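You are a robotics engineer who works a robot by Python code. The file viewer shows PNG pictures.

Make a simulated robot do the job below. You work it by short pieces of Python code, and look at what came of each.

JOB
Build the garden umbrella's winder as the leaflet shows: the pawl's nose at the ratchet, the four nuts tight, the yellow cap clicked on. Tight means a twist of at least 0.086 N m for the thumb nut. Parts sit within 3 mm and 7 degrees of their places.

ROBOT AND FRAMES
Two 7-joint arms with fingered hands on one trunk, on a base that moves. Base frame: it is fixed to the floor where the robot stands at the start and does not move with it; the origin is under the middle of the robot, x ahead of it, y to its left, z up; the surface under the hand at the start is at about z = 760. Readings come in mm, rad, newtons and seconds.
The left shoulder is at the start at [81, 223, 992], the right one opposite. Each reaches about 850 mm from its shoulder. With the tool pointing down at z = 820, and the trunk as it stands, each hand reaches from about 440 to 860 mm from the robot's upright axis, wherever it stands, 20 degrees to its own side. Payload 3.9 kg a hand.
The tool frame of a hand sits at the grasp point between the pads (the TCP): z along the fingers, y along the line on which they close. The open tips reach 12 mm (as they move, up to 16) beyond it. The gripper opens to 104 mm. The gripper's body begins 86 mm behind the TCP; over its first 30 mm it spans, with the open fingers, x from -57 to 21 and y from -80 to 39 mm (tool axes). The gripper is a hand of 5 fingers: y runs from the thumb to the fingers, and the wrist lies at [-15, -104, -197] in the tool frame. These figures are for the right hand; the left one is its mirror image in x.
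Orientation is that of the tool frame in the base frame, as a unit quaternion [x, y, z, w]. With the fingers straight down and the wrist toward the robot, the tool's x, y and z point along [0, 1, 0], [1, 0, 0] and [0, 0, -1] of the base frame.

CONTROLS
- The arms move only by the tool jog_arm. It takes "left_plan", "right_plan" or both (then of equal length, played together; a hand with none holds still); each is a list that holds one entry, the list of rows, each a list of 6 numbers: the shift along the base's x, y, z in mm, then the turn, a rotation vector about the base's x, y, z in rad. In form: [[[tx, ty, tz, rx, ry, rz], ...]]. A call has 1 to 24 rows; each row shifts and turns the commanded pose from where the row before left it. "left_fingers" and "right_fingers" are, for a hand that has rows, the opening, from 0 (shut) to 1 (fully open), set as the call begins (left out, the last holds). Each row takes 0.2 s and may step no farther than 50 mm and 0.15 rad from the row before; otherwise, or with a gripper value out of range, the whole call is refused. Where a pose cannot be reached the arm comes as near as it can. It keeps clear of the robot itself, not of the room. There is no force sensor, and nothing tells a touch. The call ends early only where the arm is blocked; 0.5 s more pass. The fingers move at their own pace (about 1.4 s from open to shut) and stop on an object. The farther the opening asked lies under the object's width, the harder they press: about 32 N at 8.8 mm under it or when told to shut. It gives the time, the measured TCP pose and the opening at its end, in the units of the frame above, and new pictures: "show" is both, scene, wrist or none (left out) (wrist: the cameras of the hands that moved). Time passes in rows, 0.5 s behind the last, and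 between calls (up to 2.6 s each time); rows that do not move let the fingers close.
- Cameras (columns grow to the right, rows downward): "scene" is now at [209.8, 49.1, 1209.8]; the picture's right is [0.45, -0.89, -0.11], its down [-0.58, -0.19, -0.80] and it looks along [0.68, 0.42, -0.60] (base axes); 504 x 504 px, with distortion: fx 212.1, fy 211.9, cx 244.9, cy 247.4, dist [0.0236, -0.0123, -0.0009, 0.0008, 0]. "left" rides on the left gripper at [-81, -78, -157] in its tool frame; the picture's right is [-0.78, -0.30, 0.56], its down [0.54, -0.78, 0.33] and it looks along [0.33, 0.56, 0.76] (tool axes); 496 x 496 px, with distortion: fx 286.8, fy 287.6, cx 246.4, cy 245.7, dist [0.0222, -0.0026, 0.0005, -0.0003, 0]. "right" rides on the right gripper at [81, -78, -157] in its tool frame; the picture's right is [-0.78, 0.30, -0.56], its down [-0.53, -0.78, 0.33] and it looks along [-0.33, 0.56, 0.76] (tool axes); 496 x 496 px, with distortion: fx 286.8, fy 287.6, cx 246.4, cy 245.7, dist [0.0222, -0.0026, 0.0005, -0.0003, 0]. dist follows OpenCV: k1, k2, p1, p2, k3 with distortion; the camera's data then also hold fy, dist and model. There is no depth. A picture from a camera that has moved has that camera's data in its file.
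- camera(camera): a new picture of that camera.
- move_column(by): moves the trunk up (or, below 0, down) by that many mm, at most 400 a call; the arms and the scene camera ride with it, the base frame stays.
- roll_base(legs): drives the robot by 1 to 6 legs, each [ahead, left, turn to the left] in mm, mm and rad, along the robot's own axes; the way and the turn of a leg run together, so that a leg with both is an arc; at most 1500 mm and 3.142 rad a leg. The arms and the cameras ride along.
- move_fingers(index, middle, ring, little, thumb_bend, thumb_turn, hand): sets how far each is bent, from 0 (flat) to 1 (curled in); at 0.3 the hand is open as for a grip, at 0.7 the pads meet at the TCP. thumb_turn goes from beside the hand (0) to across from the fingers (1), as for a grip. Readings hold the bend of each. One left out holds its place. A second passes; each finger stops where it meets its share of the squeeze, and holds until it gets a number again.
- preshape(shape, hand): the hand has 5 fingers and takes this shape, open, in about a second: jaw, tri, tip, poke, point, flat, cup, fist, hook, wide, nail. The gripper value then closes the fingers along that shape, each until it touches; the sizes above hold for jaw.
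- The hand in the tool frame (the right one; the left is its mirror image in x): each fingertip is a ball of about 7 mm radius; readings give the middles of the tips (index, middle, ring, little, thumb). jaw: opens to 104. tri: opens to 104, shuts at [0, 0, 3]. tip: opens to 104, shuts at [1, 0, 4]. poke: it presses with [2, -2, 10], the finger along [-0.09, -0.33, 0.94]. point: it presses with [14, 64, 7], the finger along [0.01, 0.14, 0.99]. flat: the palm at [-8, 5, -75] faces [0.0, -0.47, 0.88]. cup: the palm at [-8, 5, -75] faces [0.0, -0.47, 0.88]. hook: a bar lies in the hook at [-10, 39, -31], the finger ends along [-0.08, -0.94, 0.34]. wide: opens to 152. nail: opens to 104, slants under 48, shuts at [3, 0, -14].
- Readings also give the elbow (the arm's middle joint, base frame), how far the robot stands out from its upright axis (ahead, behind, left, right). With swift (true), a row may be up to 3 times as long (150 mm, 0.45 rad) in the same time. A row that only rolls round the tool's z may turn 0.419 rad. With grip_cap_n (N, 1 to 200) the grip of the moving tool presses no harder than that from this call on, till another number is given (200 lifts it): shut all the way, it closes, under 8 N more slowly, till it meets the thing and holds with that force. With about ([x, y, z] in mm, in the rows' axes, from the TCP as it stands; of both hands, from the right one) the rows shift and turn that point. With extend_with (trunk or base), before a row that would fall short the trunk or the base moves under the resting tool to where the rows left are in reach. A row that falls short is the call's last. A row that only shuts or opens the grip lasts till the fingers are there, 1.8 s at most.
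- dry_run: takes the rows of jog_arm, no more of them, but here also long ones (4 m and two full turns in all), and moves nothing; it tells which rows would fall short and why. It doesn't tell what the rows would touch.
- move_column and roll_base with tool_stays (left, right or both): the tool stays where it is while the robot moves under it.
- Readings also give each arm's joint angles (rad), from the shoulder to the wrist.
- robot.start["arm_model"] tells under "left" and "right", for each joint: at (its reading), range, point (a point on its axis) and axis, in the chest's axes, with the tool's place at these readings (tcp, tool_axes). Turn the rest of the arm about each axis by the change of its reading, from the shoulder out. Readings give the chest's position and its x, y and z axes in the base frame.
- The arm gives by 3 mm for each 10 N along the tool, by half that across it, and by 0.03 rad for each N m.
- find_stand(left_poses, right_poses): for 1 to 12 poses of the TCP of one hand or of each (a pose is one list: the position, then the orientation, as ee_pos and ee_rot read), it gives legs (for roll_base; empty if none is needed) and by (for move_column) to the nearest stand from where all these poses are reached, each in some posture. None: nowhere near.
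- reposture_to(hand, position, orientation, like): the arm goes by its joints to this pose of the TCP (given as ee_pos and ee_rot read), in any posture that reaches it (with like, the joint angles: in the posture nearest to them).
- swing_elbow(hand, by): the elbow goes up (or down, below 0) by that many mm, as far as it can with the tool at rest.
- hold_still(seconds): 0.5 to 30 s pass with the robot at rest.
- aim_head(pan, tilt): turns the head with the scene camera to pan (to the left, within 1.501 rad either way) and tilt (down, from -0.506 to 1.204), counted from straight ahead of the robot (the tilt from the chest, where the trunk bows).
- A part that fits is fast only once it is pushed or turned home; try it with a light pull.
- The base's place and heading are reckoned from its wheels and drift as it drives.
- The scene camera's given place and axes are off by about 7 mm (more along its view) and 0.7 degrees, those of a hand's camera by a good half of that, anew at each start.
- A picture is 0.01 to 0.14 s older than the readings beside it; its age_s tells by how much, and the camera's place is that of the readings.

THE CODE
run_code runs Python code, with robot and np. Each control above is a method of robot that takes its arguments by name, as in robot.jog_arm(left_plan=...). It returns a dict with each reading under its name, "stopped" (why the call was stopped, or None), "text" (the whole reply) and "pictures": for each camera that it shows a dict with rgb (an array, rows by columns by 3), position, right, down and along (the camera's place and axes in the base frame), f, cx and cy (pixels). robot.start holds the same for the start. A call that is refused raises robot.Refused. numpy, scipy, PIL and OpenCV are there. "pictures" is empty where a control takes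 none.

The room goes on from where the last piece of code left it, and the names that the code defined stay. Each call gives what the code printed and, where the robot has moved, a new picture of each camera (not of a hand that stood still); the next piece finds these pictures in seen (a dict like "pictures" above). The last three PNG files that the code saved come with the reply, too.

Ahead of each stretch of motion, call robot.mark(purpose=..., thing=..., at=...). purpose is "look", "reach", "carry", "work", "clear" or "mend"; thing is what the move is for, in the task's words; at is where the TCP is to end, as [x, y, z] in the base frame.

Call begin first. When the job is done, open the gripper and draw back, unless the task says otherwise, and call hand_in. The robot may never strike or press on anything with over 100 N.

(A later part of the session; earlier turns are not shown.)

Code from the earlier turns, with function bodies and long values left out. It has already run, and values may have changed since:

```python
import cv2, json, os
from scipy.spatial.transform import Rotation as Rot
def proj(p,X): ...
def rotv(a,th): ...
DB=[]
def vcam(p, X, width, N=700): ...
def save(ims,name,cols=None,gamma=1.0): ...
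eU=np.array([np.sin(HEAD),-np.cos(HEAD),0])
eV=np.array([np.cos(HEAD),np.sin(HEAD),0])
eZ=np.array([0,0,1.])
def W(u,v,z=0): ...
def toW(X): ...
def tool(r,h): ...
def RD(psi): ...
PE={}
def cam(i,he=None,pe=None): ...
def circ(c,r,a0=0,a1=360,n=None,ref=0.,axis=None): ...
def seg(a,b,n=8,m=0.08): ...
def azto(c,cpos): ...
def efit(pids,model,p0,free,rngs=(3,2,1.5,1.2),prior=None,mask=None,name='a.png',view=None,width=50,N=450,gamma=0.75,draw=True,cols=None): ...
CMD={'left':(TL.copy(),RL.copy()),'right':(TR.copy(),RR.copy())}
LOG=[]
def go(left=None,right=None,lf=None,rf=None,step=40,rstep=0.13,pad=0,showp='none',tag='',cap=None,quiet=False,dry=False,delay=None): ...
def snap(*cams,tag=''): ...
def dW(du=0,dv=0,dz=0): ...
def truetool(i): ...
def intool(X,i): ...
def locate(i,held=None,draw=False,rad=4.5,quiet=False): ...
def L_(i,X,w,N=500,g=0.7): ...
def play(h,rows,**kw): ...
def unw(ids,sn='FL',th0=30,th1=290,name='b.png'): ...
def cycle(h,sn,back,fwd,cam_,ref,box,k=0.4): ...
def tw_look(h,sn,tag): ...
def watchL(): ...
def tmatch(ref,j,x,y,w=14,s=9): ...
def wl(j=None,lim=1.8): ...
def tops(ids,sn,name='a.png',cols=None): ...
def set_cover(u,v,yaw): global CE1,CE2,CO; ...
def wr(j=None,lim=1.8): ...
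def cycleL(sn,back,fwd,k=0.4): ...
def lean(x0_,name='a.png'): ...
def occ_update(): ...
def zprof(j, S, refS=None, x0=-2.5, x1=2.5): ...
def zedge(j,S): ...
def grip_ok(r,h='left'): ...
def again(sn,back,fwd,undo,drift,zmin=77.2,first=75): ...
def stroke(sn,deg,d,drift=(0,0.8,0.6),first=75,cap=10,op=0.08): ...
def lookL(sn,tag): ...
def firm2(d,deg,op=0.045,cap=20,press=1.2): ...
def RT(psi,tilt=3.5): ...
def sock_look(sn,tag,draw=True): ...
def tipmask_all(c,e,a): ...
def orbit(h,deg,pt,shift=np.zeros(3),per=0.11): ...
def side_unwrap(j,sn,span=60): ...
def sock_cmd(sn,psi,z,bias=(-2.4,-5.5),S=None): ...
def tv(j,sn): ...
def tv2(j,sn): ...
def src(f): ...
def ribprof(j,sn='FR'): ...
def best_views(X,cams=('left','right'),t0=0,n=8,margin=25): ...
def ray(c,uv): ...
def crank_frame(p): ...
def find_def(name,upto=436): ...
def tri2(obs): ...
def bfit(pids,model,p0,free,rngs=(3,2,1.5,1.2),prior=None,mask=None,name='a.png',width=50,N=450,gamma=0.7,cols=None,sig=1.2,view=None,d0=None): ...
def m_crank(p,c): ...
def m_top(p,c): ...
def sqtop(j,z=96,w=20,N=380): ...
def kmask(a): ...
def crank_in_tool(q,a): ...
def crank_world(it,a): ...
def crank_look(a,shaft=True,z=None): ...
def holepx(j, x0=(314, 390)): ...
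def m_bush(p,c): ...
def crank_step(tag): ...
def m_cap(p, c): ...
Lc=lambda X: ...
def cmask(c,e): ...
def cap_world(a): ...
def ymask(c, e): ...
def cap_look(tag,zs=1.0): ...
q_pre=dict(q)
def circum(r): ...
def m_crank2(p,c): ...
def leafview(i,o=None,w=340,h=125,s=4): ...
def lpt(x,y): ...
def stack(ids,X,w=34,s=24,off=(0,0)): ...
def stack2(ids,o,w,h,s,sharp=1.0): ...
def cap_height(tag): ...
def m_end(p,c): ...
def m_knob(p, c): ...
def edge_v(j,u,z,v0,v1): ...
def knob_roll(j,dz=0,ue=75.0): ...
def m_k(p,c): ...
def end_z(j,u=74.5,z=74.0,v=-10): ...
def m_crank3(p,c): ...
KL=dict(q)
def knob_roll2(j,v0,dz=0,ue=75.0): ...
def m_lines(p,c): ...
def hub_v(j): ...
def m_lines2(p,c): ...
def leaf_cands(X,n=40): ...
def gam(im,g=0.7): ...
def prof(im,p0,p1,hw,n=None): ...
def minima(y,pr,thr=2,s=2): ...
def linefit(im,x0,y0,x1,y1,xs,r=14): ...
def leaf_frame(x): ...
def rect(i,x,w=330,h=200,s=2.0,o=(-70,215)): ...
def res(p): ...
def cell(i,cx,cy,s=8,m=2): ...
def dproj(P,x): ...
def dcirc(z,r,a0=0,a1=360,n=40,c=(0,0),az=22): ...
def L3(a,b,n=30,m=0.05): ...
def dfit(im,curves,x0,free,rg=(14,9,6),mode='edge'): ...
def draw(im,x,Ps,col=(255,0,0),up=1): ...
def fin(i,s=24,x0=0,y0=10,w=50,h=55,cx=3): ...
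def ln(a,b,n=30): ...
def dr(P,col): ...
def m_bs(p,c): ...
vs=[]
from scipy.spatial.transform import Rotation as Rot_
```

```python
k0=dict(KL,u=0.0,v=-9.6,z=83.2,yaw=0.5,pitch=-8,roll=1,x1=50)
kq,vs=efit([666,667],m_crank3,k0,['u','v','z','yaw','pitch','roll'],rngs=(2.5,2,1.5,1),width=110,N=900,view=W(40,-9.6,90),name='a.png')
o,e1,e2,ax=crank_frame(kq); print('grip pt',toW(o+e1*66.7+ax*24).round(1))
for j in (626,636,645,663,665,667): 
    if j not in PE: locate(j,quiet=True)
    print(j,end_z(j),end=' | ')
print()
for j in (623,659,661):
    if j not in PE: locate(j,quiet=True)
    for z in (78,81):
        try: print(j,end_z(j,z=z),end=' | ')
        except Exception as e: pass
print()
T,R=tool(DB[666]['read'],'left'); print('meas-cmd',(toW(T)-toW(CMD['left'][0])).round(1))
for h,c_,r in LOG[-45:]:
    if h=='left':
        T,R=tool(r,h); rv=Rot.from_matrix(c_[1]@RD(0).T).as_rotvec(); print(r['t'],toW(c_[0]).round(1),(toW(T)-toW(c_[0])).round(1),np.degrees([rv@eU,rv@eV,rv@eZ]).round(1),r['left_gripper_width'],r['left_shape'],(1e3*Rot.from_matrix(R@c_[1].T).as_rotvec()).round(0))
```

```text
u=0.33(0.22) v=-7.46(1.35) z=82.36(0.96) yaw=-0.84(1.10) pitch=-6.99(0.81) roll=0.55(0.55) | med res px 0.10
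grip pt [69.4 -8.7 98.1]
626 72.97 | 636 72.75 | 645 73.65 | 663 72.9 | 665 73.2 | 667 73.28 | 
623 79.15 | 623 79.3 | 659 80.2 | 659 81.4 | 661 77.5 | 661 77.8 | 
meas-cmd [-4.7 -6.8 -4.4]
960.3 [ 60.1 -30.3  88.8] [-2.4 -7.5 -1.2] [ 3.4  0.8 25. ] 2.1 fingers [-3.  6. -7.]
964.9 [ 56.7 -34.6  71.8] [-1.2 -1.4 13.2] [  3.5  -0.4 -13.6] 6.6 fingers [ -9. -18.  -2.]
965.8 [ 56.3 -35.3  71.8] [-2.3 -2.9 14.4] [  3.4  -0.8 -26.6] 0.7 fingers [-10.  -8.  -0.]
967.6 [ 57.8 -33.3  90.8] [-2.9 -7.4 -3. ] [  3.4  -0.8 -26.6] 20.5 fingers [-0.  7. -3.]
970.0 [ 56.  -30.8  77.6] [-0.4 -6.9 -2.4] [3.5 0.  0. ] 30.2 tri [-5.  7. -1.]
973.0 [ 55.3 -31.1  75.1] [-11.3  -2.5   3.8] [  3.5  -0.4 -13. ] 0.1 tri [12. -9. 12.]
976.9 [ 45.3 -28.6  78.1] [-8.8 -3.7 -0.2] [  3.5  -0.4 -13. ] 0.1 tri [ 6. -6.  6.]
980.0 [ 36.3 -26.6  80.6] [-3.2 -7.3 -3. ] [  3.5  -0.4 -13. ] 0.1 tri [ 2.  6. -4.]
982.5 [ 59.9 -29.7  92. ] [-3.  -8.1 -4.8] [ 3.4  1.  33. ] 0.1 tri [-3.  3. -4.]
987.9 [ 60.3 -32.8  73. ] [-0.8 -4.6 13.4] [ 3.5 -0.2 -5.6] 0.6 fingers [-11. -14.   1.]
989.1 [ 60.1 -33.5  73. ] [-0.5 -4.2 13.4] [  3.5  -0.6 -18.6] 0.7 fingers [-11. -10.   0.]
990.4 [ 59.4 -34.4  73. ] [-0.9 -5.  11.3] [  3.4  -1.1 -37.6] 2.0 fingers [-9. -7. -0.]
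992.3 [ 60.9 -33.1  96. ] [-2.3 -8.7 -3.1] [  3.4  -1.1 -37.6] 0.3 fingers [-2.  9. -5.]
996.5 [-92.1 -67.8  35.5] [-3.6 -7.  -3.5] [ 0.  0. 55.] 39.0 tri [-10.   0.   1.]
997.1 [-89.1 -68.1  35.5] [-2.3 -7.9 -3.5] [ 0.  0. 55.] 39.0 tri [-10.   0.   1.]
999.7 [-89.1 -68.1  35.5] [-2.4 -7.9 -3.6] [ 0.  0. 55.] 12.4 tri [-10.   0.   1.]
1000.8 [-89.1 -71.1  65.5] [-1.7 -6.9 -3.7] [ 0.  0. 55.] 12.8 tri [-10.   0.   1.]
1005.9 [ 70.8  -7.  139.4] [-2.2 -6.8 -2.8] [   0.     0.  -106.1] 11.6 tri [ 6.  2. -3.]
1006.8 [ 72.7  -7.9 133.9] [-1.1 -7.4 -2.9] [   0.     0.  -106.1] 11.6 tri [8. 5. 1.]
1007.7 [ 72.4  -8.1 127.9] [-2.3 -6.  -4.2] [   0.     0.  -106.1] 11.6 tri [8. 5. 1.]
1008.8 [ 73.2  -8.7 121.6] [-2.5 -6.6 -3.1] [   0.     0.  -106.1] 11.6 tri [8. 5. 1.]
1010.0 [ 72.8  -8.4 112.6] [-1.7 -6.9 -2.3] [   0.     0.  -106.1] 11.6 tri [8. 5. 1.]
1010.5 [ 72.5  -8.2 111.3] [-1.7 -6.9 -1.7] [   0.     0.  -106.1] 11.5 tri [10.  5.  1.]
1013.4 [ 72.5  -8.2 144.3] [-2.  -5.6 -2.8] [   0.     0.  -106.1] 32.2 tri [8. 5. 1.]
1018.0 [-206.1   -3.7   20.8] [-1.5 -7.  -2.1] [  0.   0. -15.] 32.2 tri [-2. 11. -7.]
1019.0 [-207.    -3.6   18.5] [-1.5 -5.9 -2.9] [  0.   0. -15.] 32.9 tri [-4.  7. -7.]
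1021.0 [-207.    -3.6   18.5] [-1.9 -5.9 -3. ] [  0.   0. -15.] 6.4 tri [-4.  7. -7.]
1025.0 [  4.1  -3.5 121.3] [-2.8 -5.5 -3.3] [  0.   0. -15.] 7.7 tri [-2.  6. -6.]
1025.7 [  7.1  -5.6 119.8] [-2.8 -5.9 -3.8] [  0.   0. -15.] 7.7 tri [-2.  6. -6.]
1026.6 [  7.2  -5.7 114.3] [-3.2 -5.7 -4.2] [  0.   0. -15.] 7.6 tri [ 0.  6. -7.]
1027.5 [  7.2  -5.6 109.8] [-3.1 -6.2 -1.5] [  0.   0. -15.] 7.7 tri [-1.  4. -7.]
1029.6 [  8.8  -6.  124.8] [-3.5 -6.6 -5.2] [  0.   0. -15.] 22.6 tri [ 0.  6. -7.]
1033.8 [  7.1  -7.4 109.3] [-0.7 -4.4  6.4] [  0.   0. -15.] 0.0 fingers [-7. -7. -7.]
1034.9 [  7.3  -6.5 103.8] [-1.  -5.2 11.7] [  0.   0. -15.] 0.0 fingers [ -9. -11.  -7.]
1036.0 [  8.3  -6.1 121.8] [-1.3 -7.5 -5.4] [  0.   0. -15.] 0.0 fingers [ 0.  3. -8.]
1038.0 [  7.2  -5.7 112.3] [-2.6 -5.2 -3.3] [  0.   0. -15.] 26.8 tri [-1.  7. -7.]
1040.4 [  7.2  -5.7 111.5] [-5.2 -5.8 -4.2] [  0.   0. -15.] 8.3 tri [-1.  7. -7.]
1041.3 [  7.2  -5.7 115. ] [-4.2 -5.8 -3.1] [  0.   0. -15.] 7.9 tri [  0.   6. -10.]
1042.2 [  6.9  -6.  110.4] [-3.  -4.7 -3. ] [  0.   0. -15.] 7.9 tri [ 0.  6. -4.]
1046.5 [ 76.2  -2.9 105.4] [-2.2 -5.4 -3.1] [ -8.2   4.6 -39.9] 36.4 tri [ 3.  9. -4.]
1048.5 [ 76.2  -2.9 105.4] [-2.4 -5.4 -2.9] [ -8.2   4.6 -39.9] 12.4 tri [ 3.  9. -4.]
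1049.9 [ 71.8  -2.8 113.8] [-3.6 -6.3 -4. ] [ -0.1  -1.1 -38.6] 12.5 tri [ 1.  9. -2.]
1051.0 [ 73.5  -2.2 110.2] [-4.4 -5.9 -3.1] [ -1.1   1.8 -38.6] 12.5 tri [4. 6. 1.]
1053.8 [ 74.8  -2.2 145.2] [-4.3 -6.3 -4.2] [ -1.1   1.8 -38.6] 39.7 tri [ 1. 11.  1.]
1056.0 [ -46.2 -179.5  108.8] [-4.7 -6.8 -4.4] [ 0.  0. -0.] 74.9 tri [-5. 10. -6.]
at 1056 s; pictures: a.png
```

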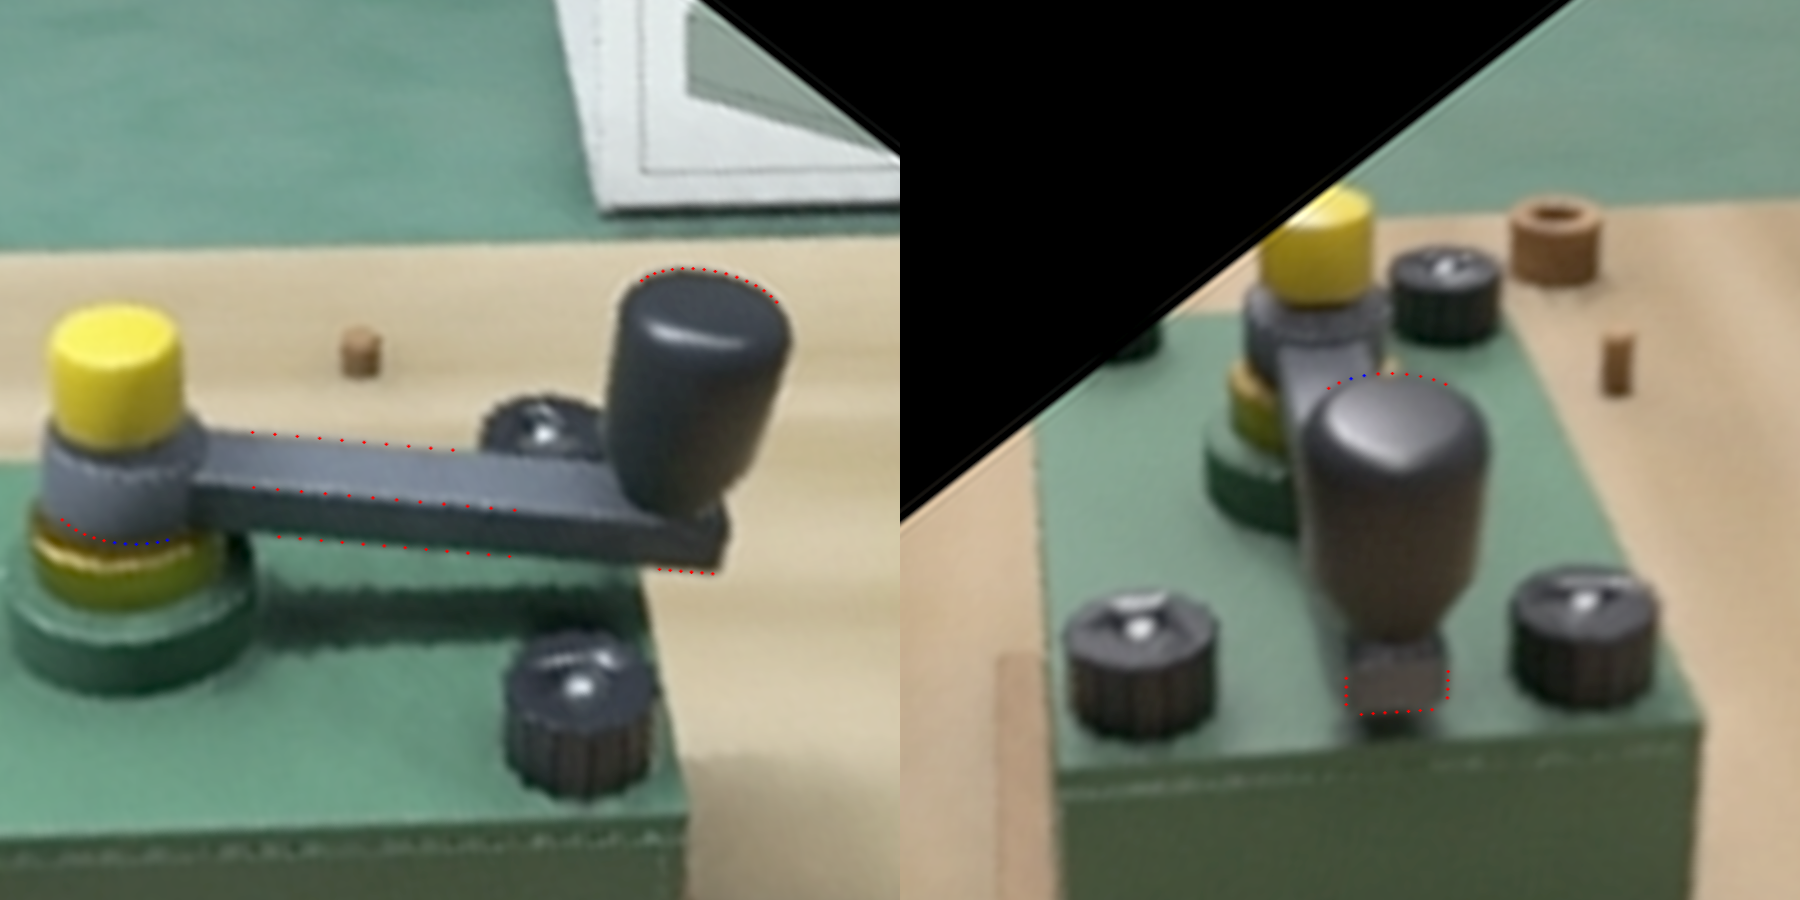

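```python
for j in (619,620,621,622):
    if j not in PE: locate(j,quiet=True)
cm=[c_ for h,c_,r in LOG if h=='left' and r['t'] in (1006.8,1007.7,1008.8,1010.0)]
offs=[toW(truetool(j)[0])-toW(c_[0]) for j,c_ in zip((619,620,621,622),cm)]; print(np.round(offs,1))
OFF=np.mean(offs,0)
kc=dict(kq,u=0.0,v=-9.3,z=83.2,yaw=0.6,pitch=-7.8,roll=0.5)
o,e1,e2,ax=crank_frame(kc); G=toW(o+e1*66.7+ax*28.3); print(G)
Rg=rotv(eV,np.radians(7.8))@RD(-90)
Gc=W(*(G-OFF)); 
pts=[(W(10,-110,140),RD(-35)),(Gc+ax*40+dW(-6,-22,0),rotv(eV,np.radians(6))@RD(-82)),(Gc+ax*28,Rg),(Gc+ax*14,Rg),(Gc,Rg)]
go(left=pts,dry=True)
print([toW(p).round(1) for p,_ in pts])
```

```text
[[-3.9 -5.2 -4.5]
 [-4.3 -5.  -5.1]
 [-3.9 -5.5 -4. ]
 [-3.4 -5.7 -3.6]]
[ 69.92223759  -8.81472377 102.1848676 ]
16 rows every row is in reach
left fingertips at the last pose, as now bent (base frame): [[578.0, 170.0, 861.0], [595.0, 172.0, 861.0], [606.0, 215.0, 927.0], [618.0, 217.0, 934.0], [575.0, 257.0, 875.0]]
[array([  10., -110.,  140.]), array([ 73.3, -25.8, 146.1]), array([ 77.6,  -3.7, 134.2]), array([ 75.7,  -3.6, 120.4]), array([ 73.8,  -3.5, 106.5])]
at 1056 s; pictures: scene
```

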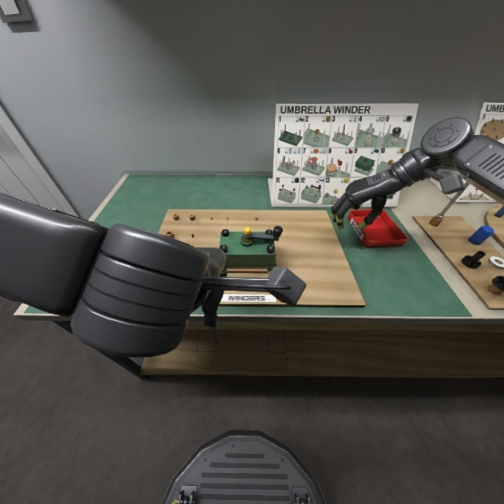

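```python
robot.mark(purpose='mend',thing='crank',at=[float(x) for x in W(*G)])
r=go(left=pts,lf=0.36,step=35,cap=6)
jl,jr=snap('left','right',tag='knob between 3'); locate(jl); locate(jr,quiet=True); wr(jr)
print('true',toW(truetool(jl)[0]).round(1),'cam',toW(cam(jl)['position']).round(0))
save([L_(jl,W(35,-9.6,90),130,900),L_(jr,W(60,-9.6,92),80,900)],'a.png')
```

```text
left t 1059.7 W [ 69.5  -9.9 101.8] psi -90.4 tilt 8.4 w 39.1 q [1.944, 0.127, -1.449, 1.105, 1.892, -1.328, -0.597] stopped None
   err(meas-cmd) uvz [-4.3 -6.4 -4.7] rot mrad [10.  6. -7.] tips [[-9.2, 24.7, 3.9], [8.8, 26.2, 3.4], [-0.5, -26.8, 2.9]]
pic 669 left knob between 3
pic 670 right knob between 3
locate 669 left [ 0.5  1.   0.5  1.3 -1.1 -4.6] n 124 score 0.69 med px 0.13
  winder px [-0.5   0.25] [-1.  0.] [-0.25  3.  ] ref [-0.25  1.  ]
true [ 68.6  -9.2 102.3] cam [  8. -92. 268.]
at 1060 s; pictures: scene, left, a.png
```

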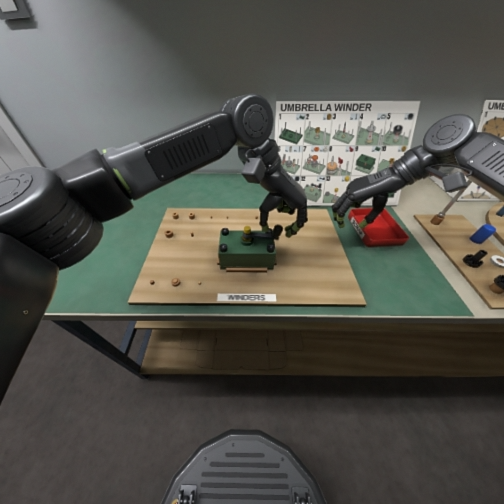

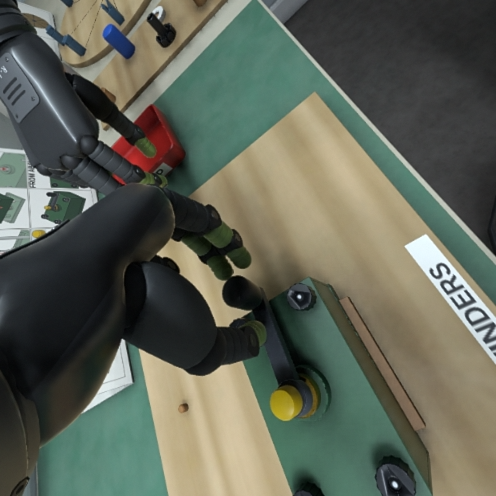

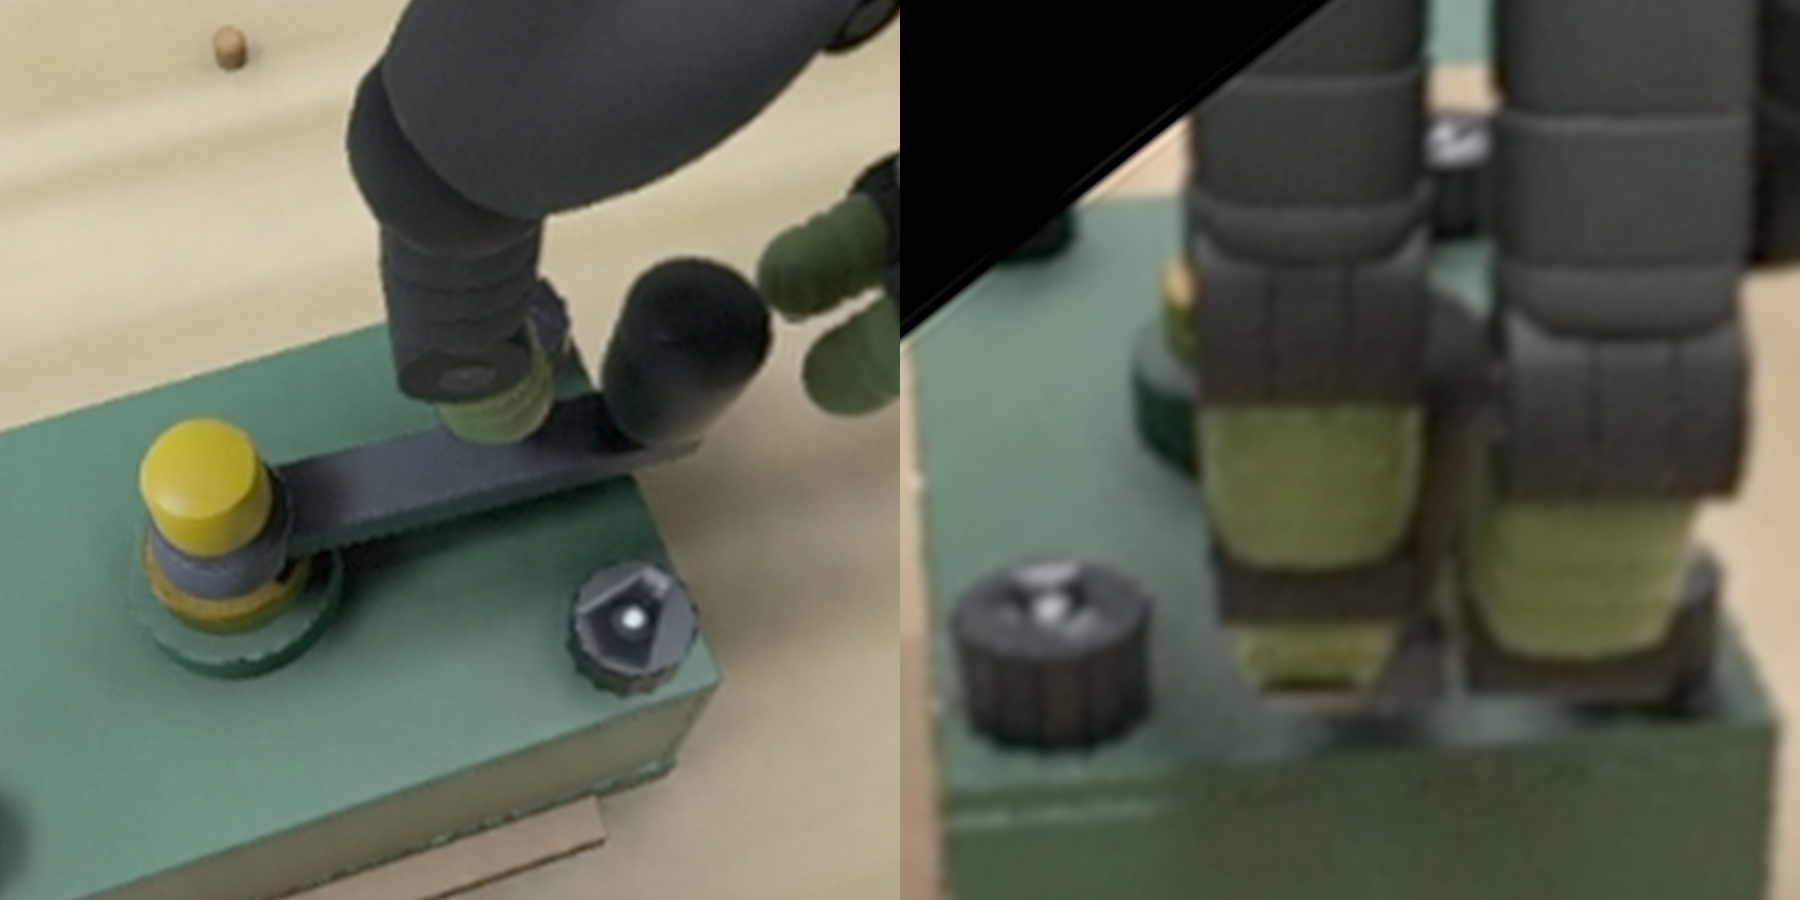

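```python
src(m_knob); src(m_k)
def m_c4(p,c):
    o,e1,e2,ax=crank_frame(p); cp_=c['position']; L=[]; hw=p['w']/2; k=o+e1*p['L']; ak=azto(k,cp_); d=cp_-k; el=np.arcsin(d@ax/np.linalg.norm(d)); rf=3.5; a=azto(o,cp_)
    parts=p.get('parts','hak')
    if 'a' in parts: L+=[seg(o+e1*18-e2*hw+ax*p['za0'],o+e1*72-e2*hw+ax*p['za0'],30),seg(o+e1*12-e2*hw+ax*(p['za1']-0.3),o+e1*60-e2*hw+ax*(p['za1']-0.3),20),seg(o+e1*12+e2*hw+ax*p['za1'],o+e1*p.get('x2',28)+e2*hw+ax*p['za1'],10)]
    if 'h' in parts: L+=[circ(o+0.2*ax,p['rh']-0.1,-70,40,ref=a,n=16,axis=ax),circ(o+(p['hh']-0.2)*ax,p['rh']-0.1,70,120,ref=a,n=8,axis=ax)]
    if 'k' in parts: L+=[circ(k+ax*(p['zk']-rf+rf*np.cos(el)*0.8),p['rk']-rf+rf*min(1,np.sin(el)+0.1),p.get('k0',105),p.get('k1',255),ref=ak,n=18,axis=ax)]
    return L
k4,vs=efit([669],m_c4,dict(kc),['u','v','z','yaw','pitch'],rngs=(3,2,1.5,1),prior={'z':(83.2,0.5),'yaw':(0.6,1.0)},width=110,N=1000,view=W(35,-9.6,90),name='a.png')
o,e1,e2,ax=crank_frame(k4); print('knob in tool',intool(o+e1*66.7+ax*24.8,669).round(1),'grip pt',toW(o+e1*66.7+ax*28.3).round(1))
qb,v1=efit([669],m_bs,dict(u=0.5,v=-9.6,z=73.3,h=9.4,r=15.6),['u','v','r'],rngs=(2,1.5,1),name=None,width=50,N=600)
qf,v2=efit([669],m_bs,dict(u=0.5,v=-9.6,z=81.8,h=8.3,r=11.7),['u','v','r'],rngs=(2,1.5,1),name=None,width=50,N=600)
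qc_,v3=efit([669],m_cap,dict(q_pre,v=-9.6),['u','v','r'],rngs=(2,1.5,1),name=None,width=50,N=600)
save(v1+v2+v3,'b.png')
```

```text
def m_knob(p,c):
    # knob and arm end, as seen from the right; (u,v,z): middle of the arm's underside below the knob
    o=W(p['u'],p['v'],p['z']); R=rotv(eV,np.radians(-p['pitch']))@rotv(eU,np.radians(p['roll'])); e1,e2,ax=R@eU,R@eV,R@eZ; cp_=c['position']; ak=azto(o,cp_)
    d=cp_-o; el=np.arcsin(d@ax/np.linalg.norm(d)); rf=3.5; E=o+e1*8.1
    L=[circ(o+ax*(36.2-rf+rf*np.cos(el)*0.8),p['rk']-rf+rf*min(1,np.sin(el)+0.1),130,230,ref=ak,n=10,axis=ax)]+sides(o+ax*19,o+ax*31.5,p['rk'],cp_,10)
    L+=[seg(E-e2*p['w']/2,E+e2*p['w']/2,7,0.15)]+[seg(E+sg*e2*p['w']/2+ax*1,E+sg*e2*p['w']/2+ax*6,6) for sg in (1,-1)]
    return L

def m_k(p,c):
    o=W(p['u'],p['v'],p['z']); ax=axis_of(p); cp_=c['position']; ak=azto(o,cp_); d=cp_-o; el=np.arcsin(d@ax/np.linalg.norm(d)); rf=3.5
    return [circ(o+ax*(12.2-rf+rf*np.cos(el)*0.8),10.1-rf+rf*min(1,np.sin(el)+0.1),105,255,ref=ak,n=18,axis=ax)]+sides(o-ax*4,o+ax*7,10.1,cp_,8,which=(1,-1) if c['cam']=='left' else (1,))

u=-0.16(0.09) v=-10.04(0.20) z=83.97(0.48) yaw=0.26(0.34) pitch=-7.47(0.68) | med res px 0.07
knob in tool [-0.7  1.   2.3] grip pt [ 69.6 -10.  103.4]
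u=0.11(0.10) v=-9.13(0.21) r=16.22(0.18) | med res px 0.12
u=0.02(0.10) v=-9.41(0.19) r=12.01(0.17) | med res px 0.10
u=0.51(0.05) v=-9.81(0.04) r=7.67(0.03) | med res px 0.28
at 1060 s; pictures: a.png, b.png
```

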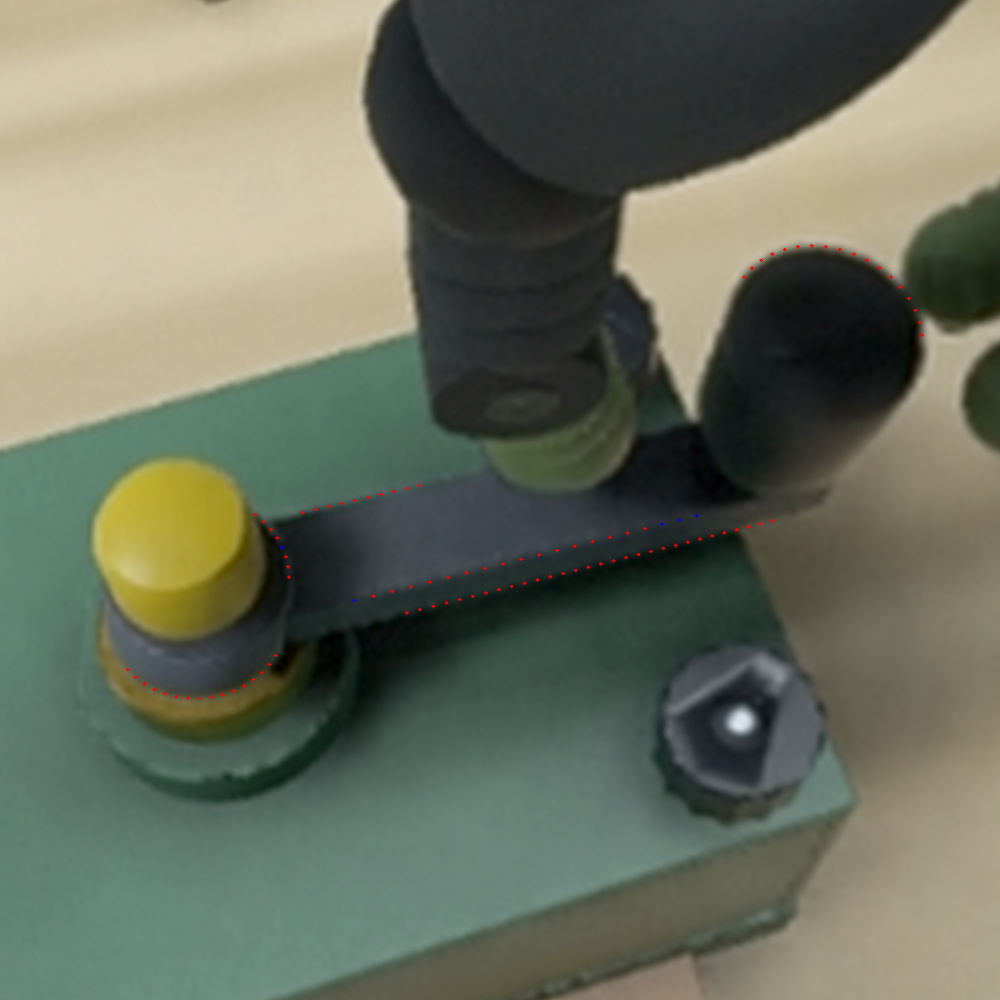

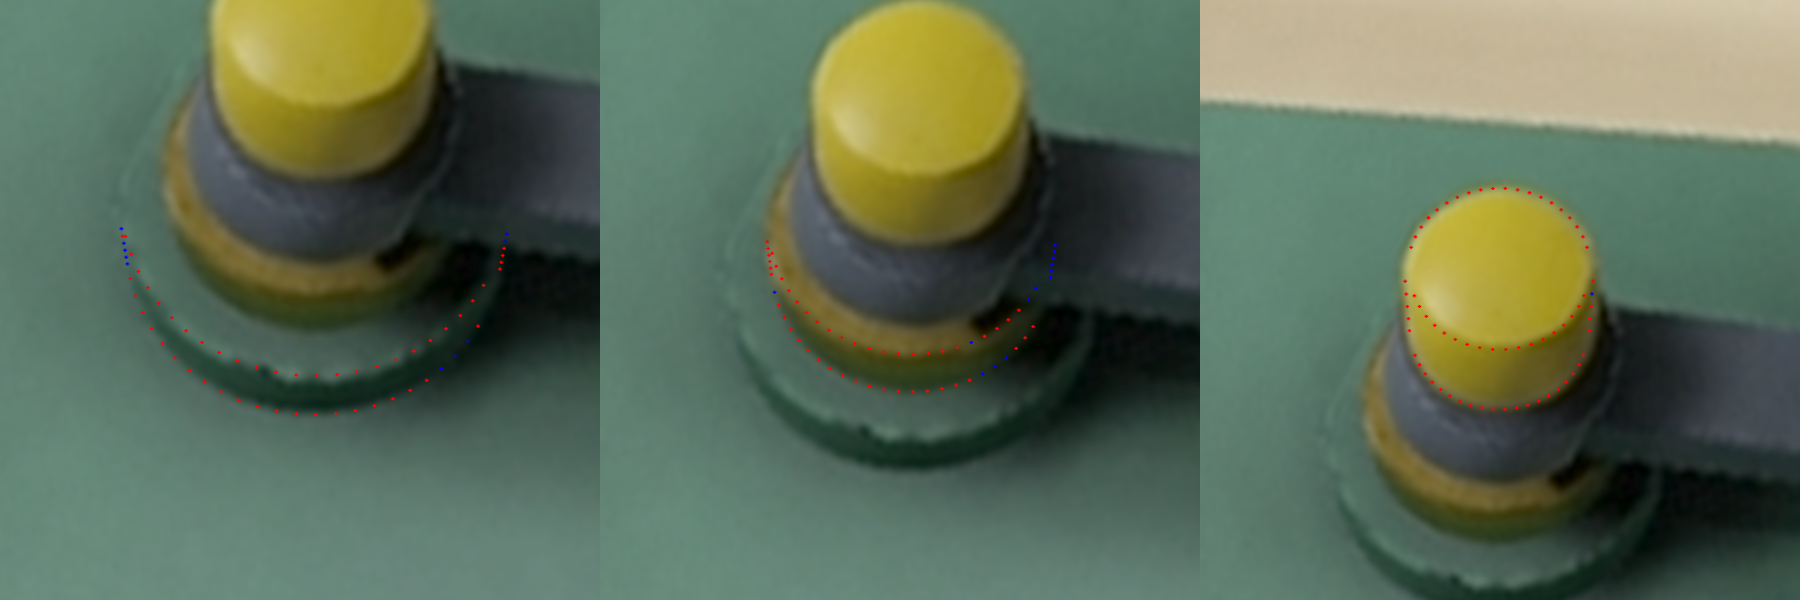

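```python
robot.mark(purpose='mend',thing='crank',at=[float(x) for x in truetool(669)[0]])
r=play('left',[[0,0,0,0,0,0]],left_fingers=0.0,grip_cap_n=5)
print(r['left_gripper_width'])
jl,jr=snap('left','right',tag='knob gripped 3'); locate(jl); locate(jr,quiet=True); wr(jr)
print('true',toW(truetool(jl)[0]).round(1))
k5,vs=efit([jl],m_c4,dict(k4,k0=130,k1=230),['u','v','z','yaw','pitch'],rngs=(3,2,1.5,1),prior={'z':(83.2,0.5),'yaw':(0.6,1.0)},width=110,N=900,view=W(35,-9.6,90),name=None)
qc_,v3=efit([jl],m_cap,dict(q_pre,v=-9.6),['u','v','r'],rngs=(2,1.5,1),name=None,width=50,N=600)
save(vs+[L_(jr,W(60,-9.6,92),80,900)],'a.png')
```

```text
left t 1061.5 psi -90.0 err [-4.2 -6.3 -4.5] rot [10.  6. -7.] tips [[-8.0, 14.0, 3.7], [8.5, 14.1, 2.8], [0.3, -17.1, 1.0]] None
17.8
pic 671 left knob gripped 3
pic 672 right knob gripped 3
locate 671 left [ 0.6  0.9  0.6  0.7 -1.1 -4.2] n 127 score 0.69 med px 0.12
  winder px [-0.5   0.25] [-1.  0.] [-0.25  0.25] ref [-0.25  0.75]
true [ 68.8  -9.1 102.6]
u=-1.77(0.10) v=-9.97(0.31) z=83.74(0.75) yaw=0.95(0.45) pitch=-7.22(0.99) | med res px 0.09
u=-1.18(0.06) v=-9.74(0.05) r=7.54(0.04) | med res px 0.24
at 1061 s; pictures: scene, left, a.png
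```

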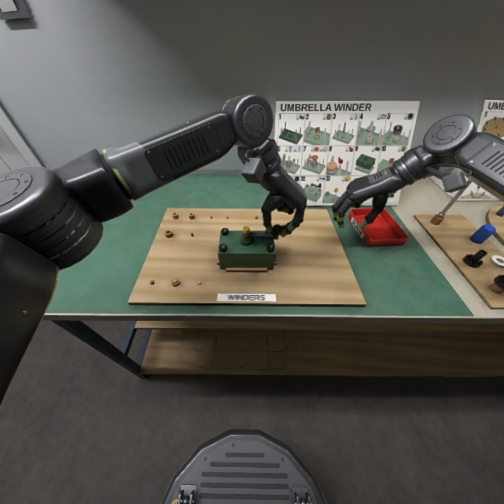

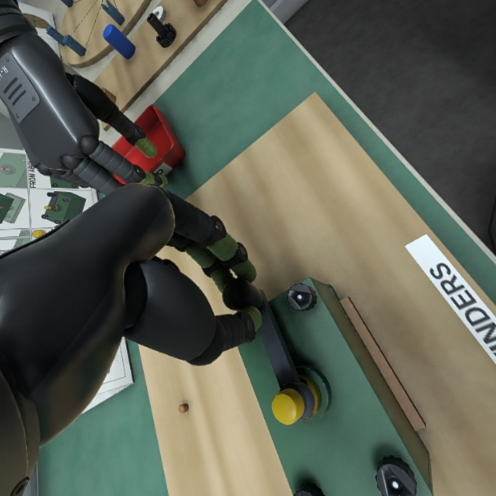

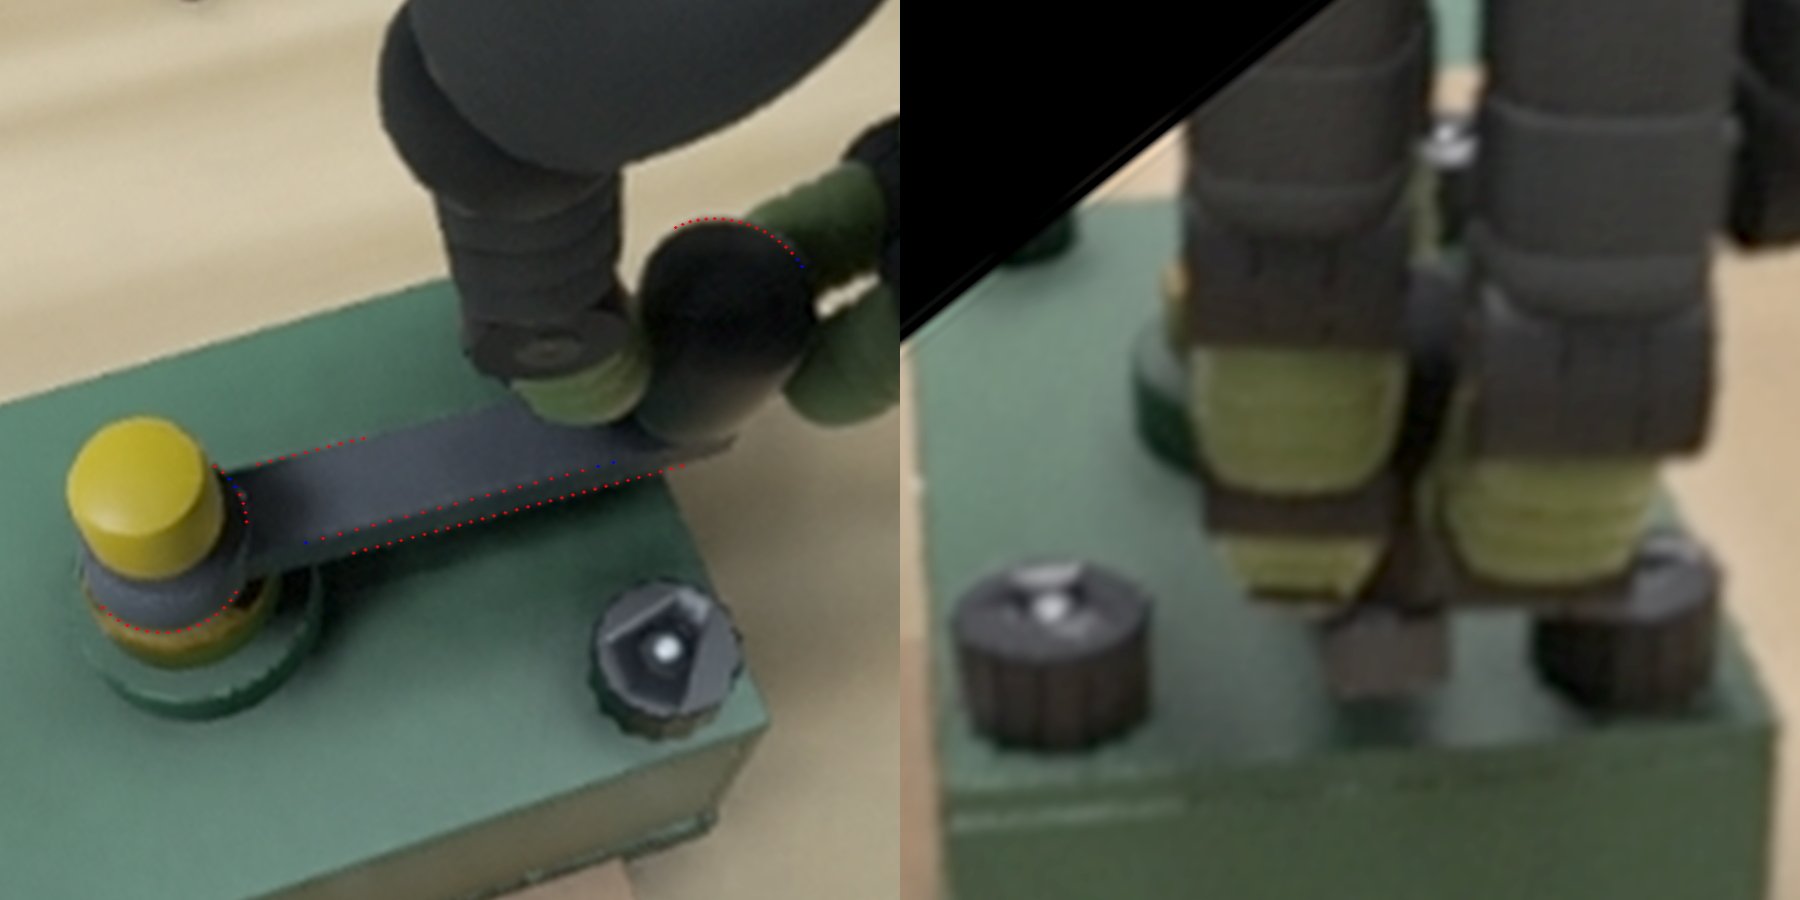

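```python
jl,jr=snap('left','right',tag='knob gripped 3b'); locate(jl); locate(jr,quiet=True)
for j in (671,672,jl,jr): r=DB[j]['read']; print(r['t'],r['left_gripper_width'],[r['left_fingertips'][k] for k in (0,1,4)])
print('true',toW(truetool(jl)[0]).round(1), 'end z',end_z(jr))
k5,vs=efit([jl],m_c4,dict(k5),['u','v','z','yaw','pitch'],rngs=(3,2,1.5,1),prior={'z':(83.2,0.5),'yaw':(0.6,1.0)},width=110,N=900,view=W(35,-9.6,90),name=None)
qc_,v3=efit([jl],m_cap,dict(q_pre,v=-9.6),['u','v','r'],rngs=(2,1.5,1),name=None,width=50,N=600)
save(vs+[L_(jr,W(60,-9.6,92),80,900)],'a.png')
```

```text
pic 673 left knob gripped 3b
pic 674 right knob gripped 3b
locate 673 left [ 0.6  0.9  0.6  0.7 -1.  -4.3] n 127 score 0.69 med px 0.13
1061.5 17.8 [[-8.0, 14.0, 3.7], [8.5, 14.1, 2.8], [0.3, -17.1, 1.0]]
1061.5 17.8 [[-8.0, 14.0, 3.7], [8.5, 14.1, 2.8], [0.3, -17.1, 1.0]]
1061.5 17.8 [[-8.0, 14.0, 3.7], [8.5, 14.1, 2.8], [0.3, -17.1, 1.0]]
1061.5 17.8 [[-8.0, 14.0, 3.7], [8.5, 14.1, 2.8], [0.3, -17.1, 1.0]]
true [ 68.8  -9.1 102.6] end z 74.85
u=-1.80(0.10) v=-9.97(0.30) z=83.74(0.73) yaw=0.91(0.43) pitch=-7.14(0.95) | med res px 0.09
u=-1.17(0.06) v=-9.73(0.05) r=7.54(0.04) | med res px 0.24
at 1061 s; pictures: a.png
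```

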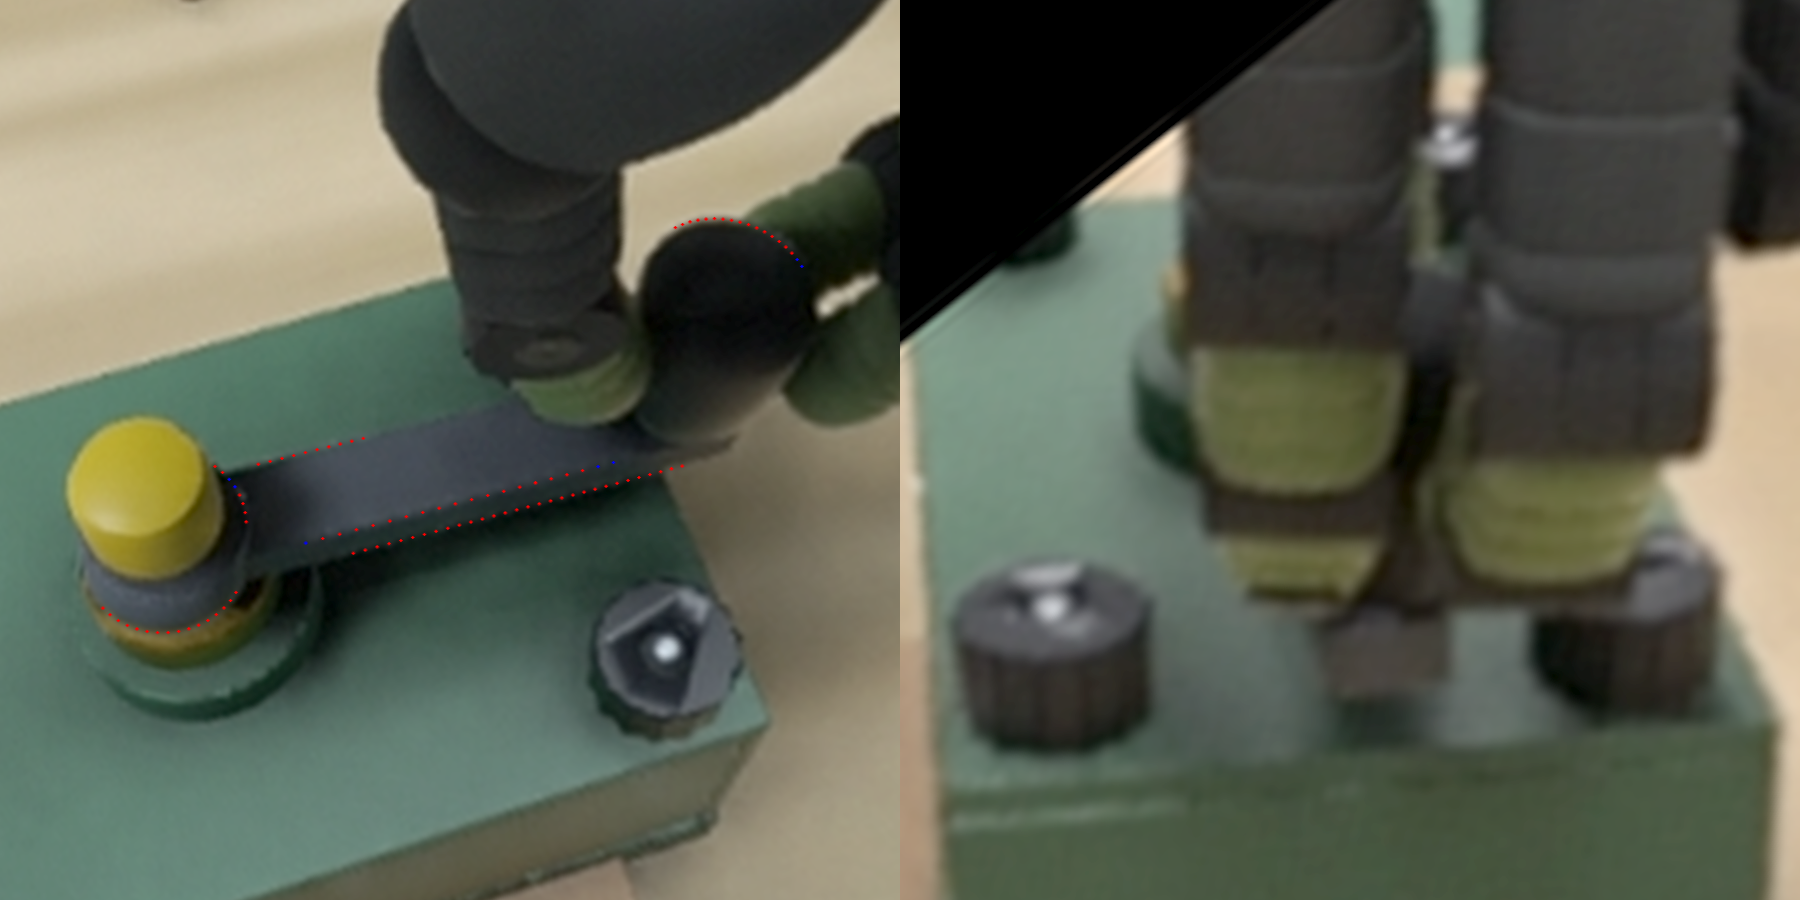

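```python
T0=truetool(jl)[0]; o0=W(-1.8,-9.8,83.2); Tc,Rc=CMD['left']
pts=[]
for f in (0.25,0.5,0.75,1.0):
    Rr=rotv(eV,np.radians(-7.5*f)); Tn=o0+dW(3.4*f,0,-1.6*f)+Rr@(T0-o0)
    pts.append((Tc+Tn-T0,Rr@Rc))
robot.mark(purpose='mend',thing='crank',at=[float(x) for x in Tn])
rows=[];Tp,Rp=Tc,Rc
for T_,R_ in pts: rows.append(list(T_-Tp)+list(Rot.from_matrix(R_@Rp.T).as_rotvec())); Tp,Rp=T_,R_
print(np.round(rows,3))
r=play('left',rows)
jl,jr=snap('left','right',tag='crank level 3'); locate(jl); locate(jr,quiet=True); wr(jr)
print('true',toW(truetool(jl)[0]).round(1), 'end z',end_z(jr,u=75.5,z=81.5))
k6,vs=efit([jl],m_c4,dict(k5,u=1.2,z=82,pitch=0),['u','v','z','yaw','pitch'],rngs=(3,2,1.5,1),prior={'z':(82,0.5),'yaw':(0.6,1.0)},width=110,N=900,view=W(35,-9.6,90),name=None)
qc_,v3=efit([jl],m_cap,dict(q_pre,v=-9.6),['u','v','r'],rngs=(2,1.5,1),name=None,width=50,N=600)
save(vs+[L_(jr,W(60,-9.6,92),80,900)],'a.png')
save([L_(j,W(3,-9.6,88),42,620) for j in (669,671,jl)],'b.png')
```

```text
[[ 0.025 -0.177  1.898 -0.032 -0.005  0.   ]
 [ 0.014 -0.103  1.875 -0.032 -0.005 -0.   ]
 [ 0.004 -0.03   1.85  -0.032 -0.005  0.   ]
 [-0.006  0.043  1.822 -0.032 -0.005  0.   ]]
left t 1062.8 psi -90.0 err [-2.7 -8.4 -2.9] rot [8. 6. 0.] tips [[-9.3, 12.7, 4.4], [9.3, 13.3, 2.8], [0.3, -17.1, 1.0]] None
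pic 675 left crank level 3
pic 676 right crank level 3
Traceback (most recent call last):
  File "code529", line 11, in <module>
    jl,jr=snap('left','right',tag='crank level 3'); locate(jl); locate(jr,quiet=True); wr(jr)
                                                    ~~~~~~^^^^
  File "code80", line 11, in locate
    c0=cam(i,pe=np.zeros(6)); cv=m_static(c0); uv,n=curves_px(c0,cv); w0=hmask(c0,uv)*capmask(c0,uv,OCC)*((uv.min(1)>4)&(uv.max(1)<491))
                                                    ~~~~~~~~~^^^^^^^
  File "code21", line 15, in curves_px
    uv=proj(c,P); t=np.gradient(uv,axis=0); t/=np.linalg.norm(t,axis=1)[:,None]+1e-9
  File "code2", line 10, in proj
    X=np.atleast_2d(np.asarray(X,float)); q=(X-p['position'])@Rc(p).T
                                                              ~~^^^
TypeError: 'numpy.ndarray' object is not callable
at 1063 s; pictures: scene, left
```

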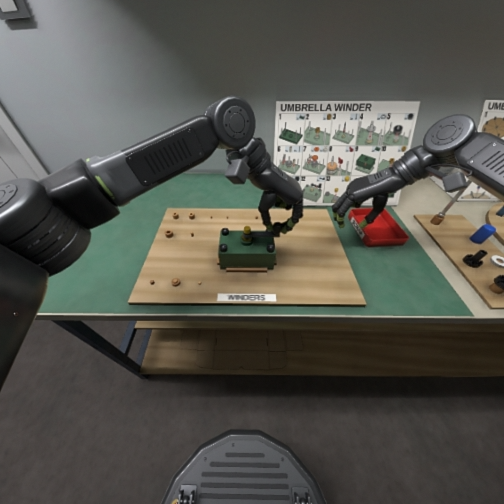

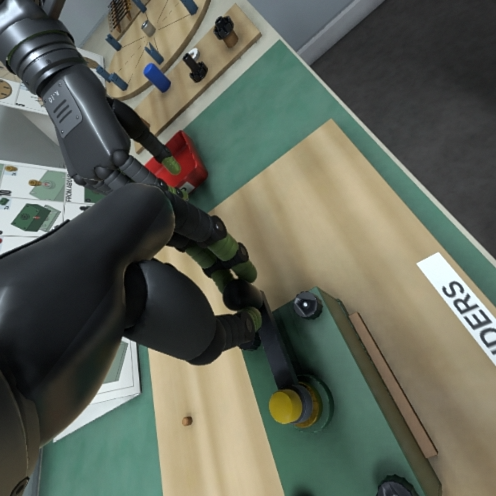

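```python
def Rc(p): return np.array([p['right'],p['down'],p['along']],float)
src(proj)
jl,jr=675,676
locate(jl); locate(jr,quiet=True); wr(jr)
print('true',toW(truetool(jl)[0]).round(1), 'end z',end_z(jr,u=75.5,z=81.5))
k6,vs=efit([jl],m_c4,dict(k5,u=1.2,z=82,pitch=0),['u','v','z','yaw','pitch'],rngs=(3,2,1.5,1),prior={'z':(82,0.5),'yaw':(0.6,1.0)},width=110,N=900,view=W(35,-9.6,90),name=None)
qc_,v3=efit([jl],m_cap,dict(q_pre,v=-9.6),['u','v','r'],rngs=(2,1.5,1),name=None,width=50,N=600)
save(vs+[L_(jr,W(60,-9.6,92),80,900)],'a.png')
save([L_(j,W(3,-9.6,88),42,620) for j in (669,671,jl)],'b.png')
```

```text
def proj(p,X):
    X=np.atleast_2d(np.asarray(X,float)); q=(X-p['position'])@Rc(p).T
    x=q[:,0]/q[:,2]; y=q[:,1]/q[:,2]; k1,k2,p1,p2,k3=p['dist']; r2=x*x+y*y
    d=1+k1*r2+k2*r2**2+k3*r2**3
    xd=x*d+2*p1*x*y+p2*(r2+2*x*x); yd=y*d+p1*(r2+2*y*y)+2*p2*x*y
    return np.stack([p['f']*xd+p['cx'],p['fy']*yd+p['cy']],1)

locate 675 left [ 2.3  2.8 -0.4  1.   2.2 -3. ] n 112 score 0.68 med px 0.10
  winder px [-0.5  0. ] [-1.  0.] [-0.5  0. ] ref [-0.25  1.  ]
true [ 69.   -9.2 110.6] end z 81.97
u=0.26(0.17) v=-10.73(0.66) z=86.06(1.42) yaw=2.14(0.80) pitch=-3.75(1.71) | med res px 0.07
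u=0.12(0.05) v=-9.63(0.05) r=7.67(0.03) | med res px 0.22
at 1063 s; pictures: a.png, b.png
```

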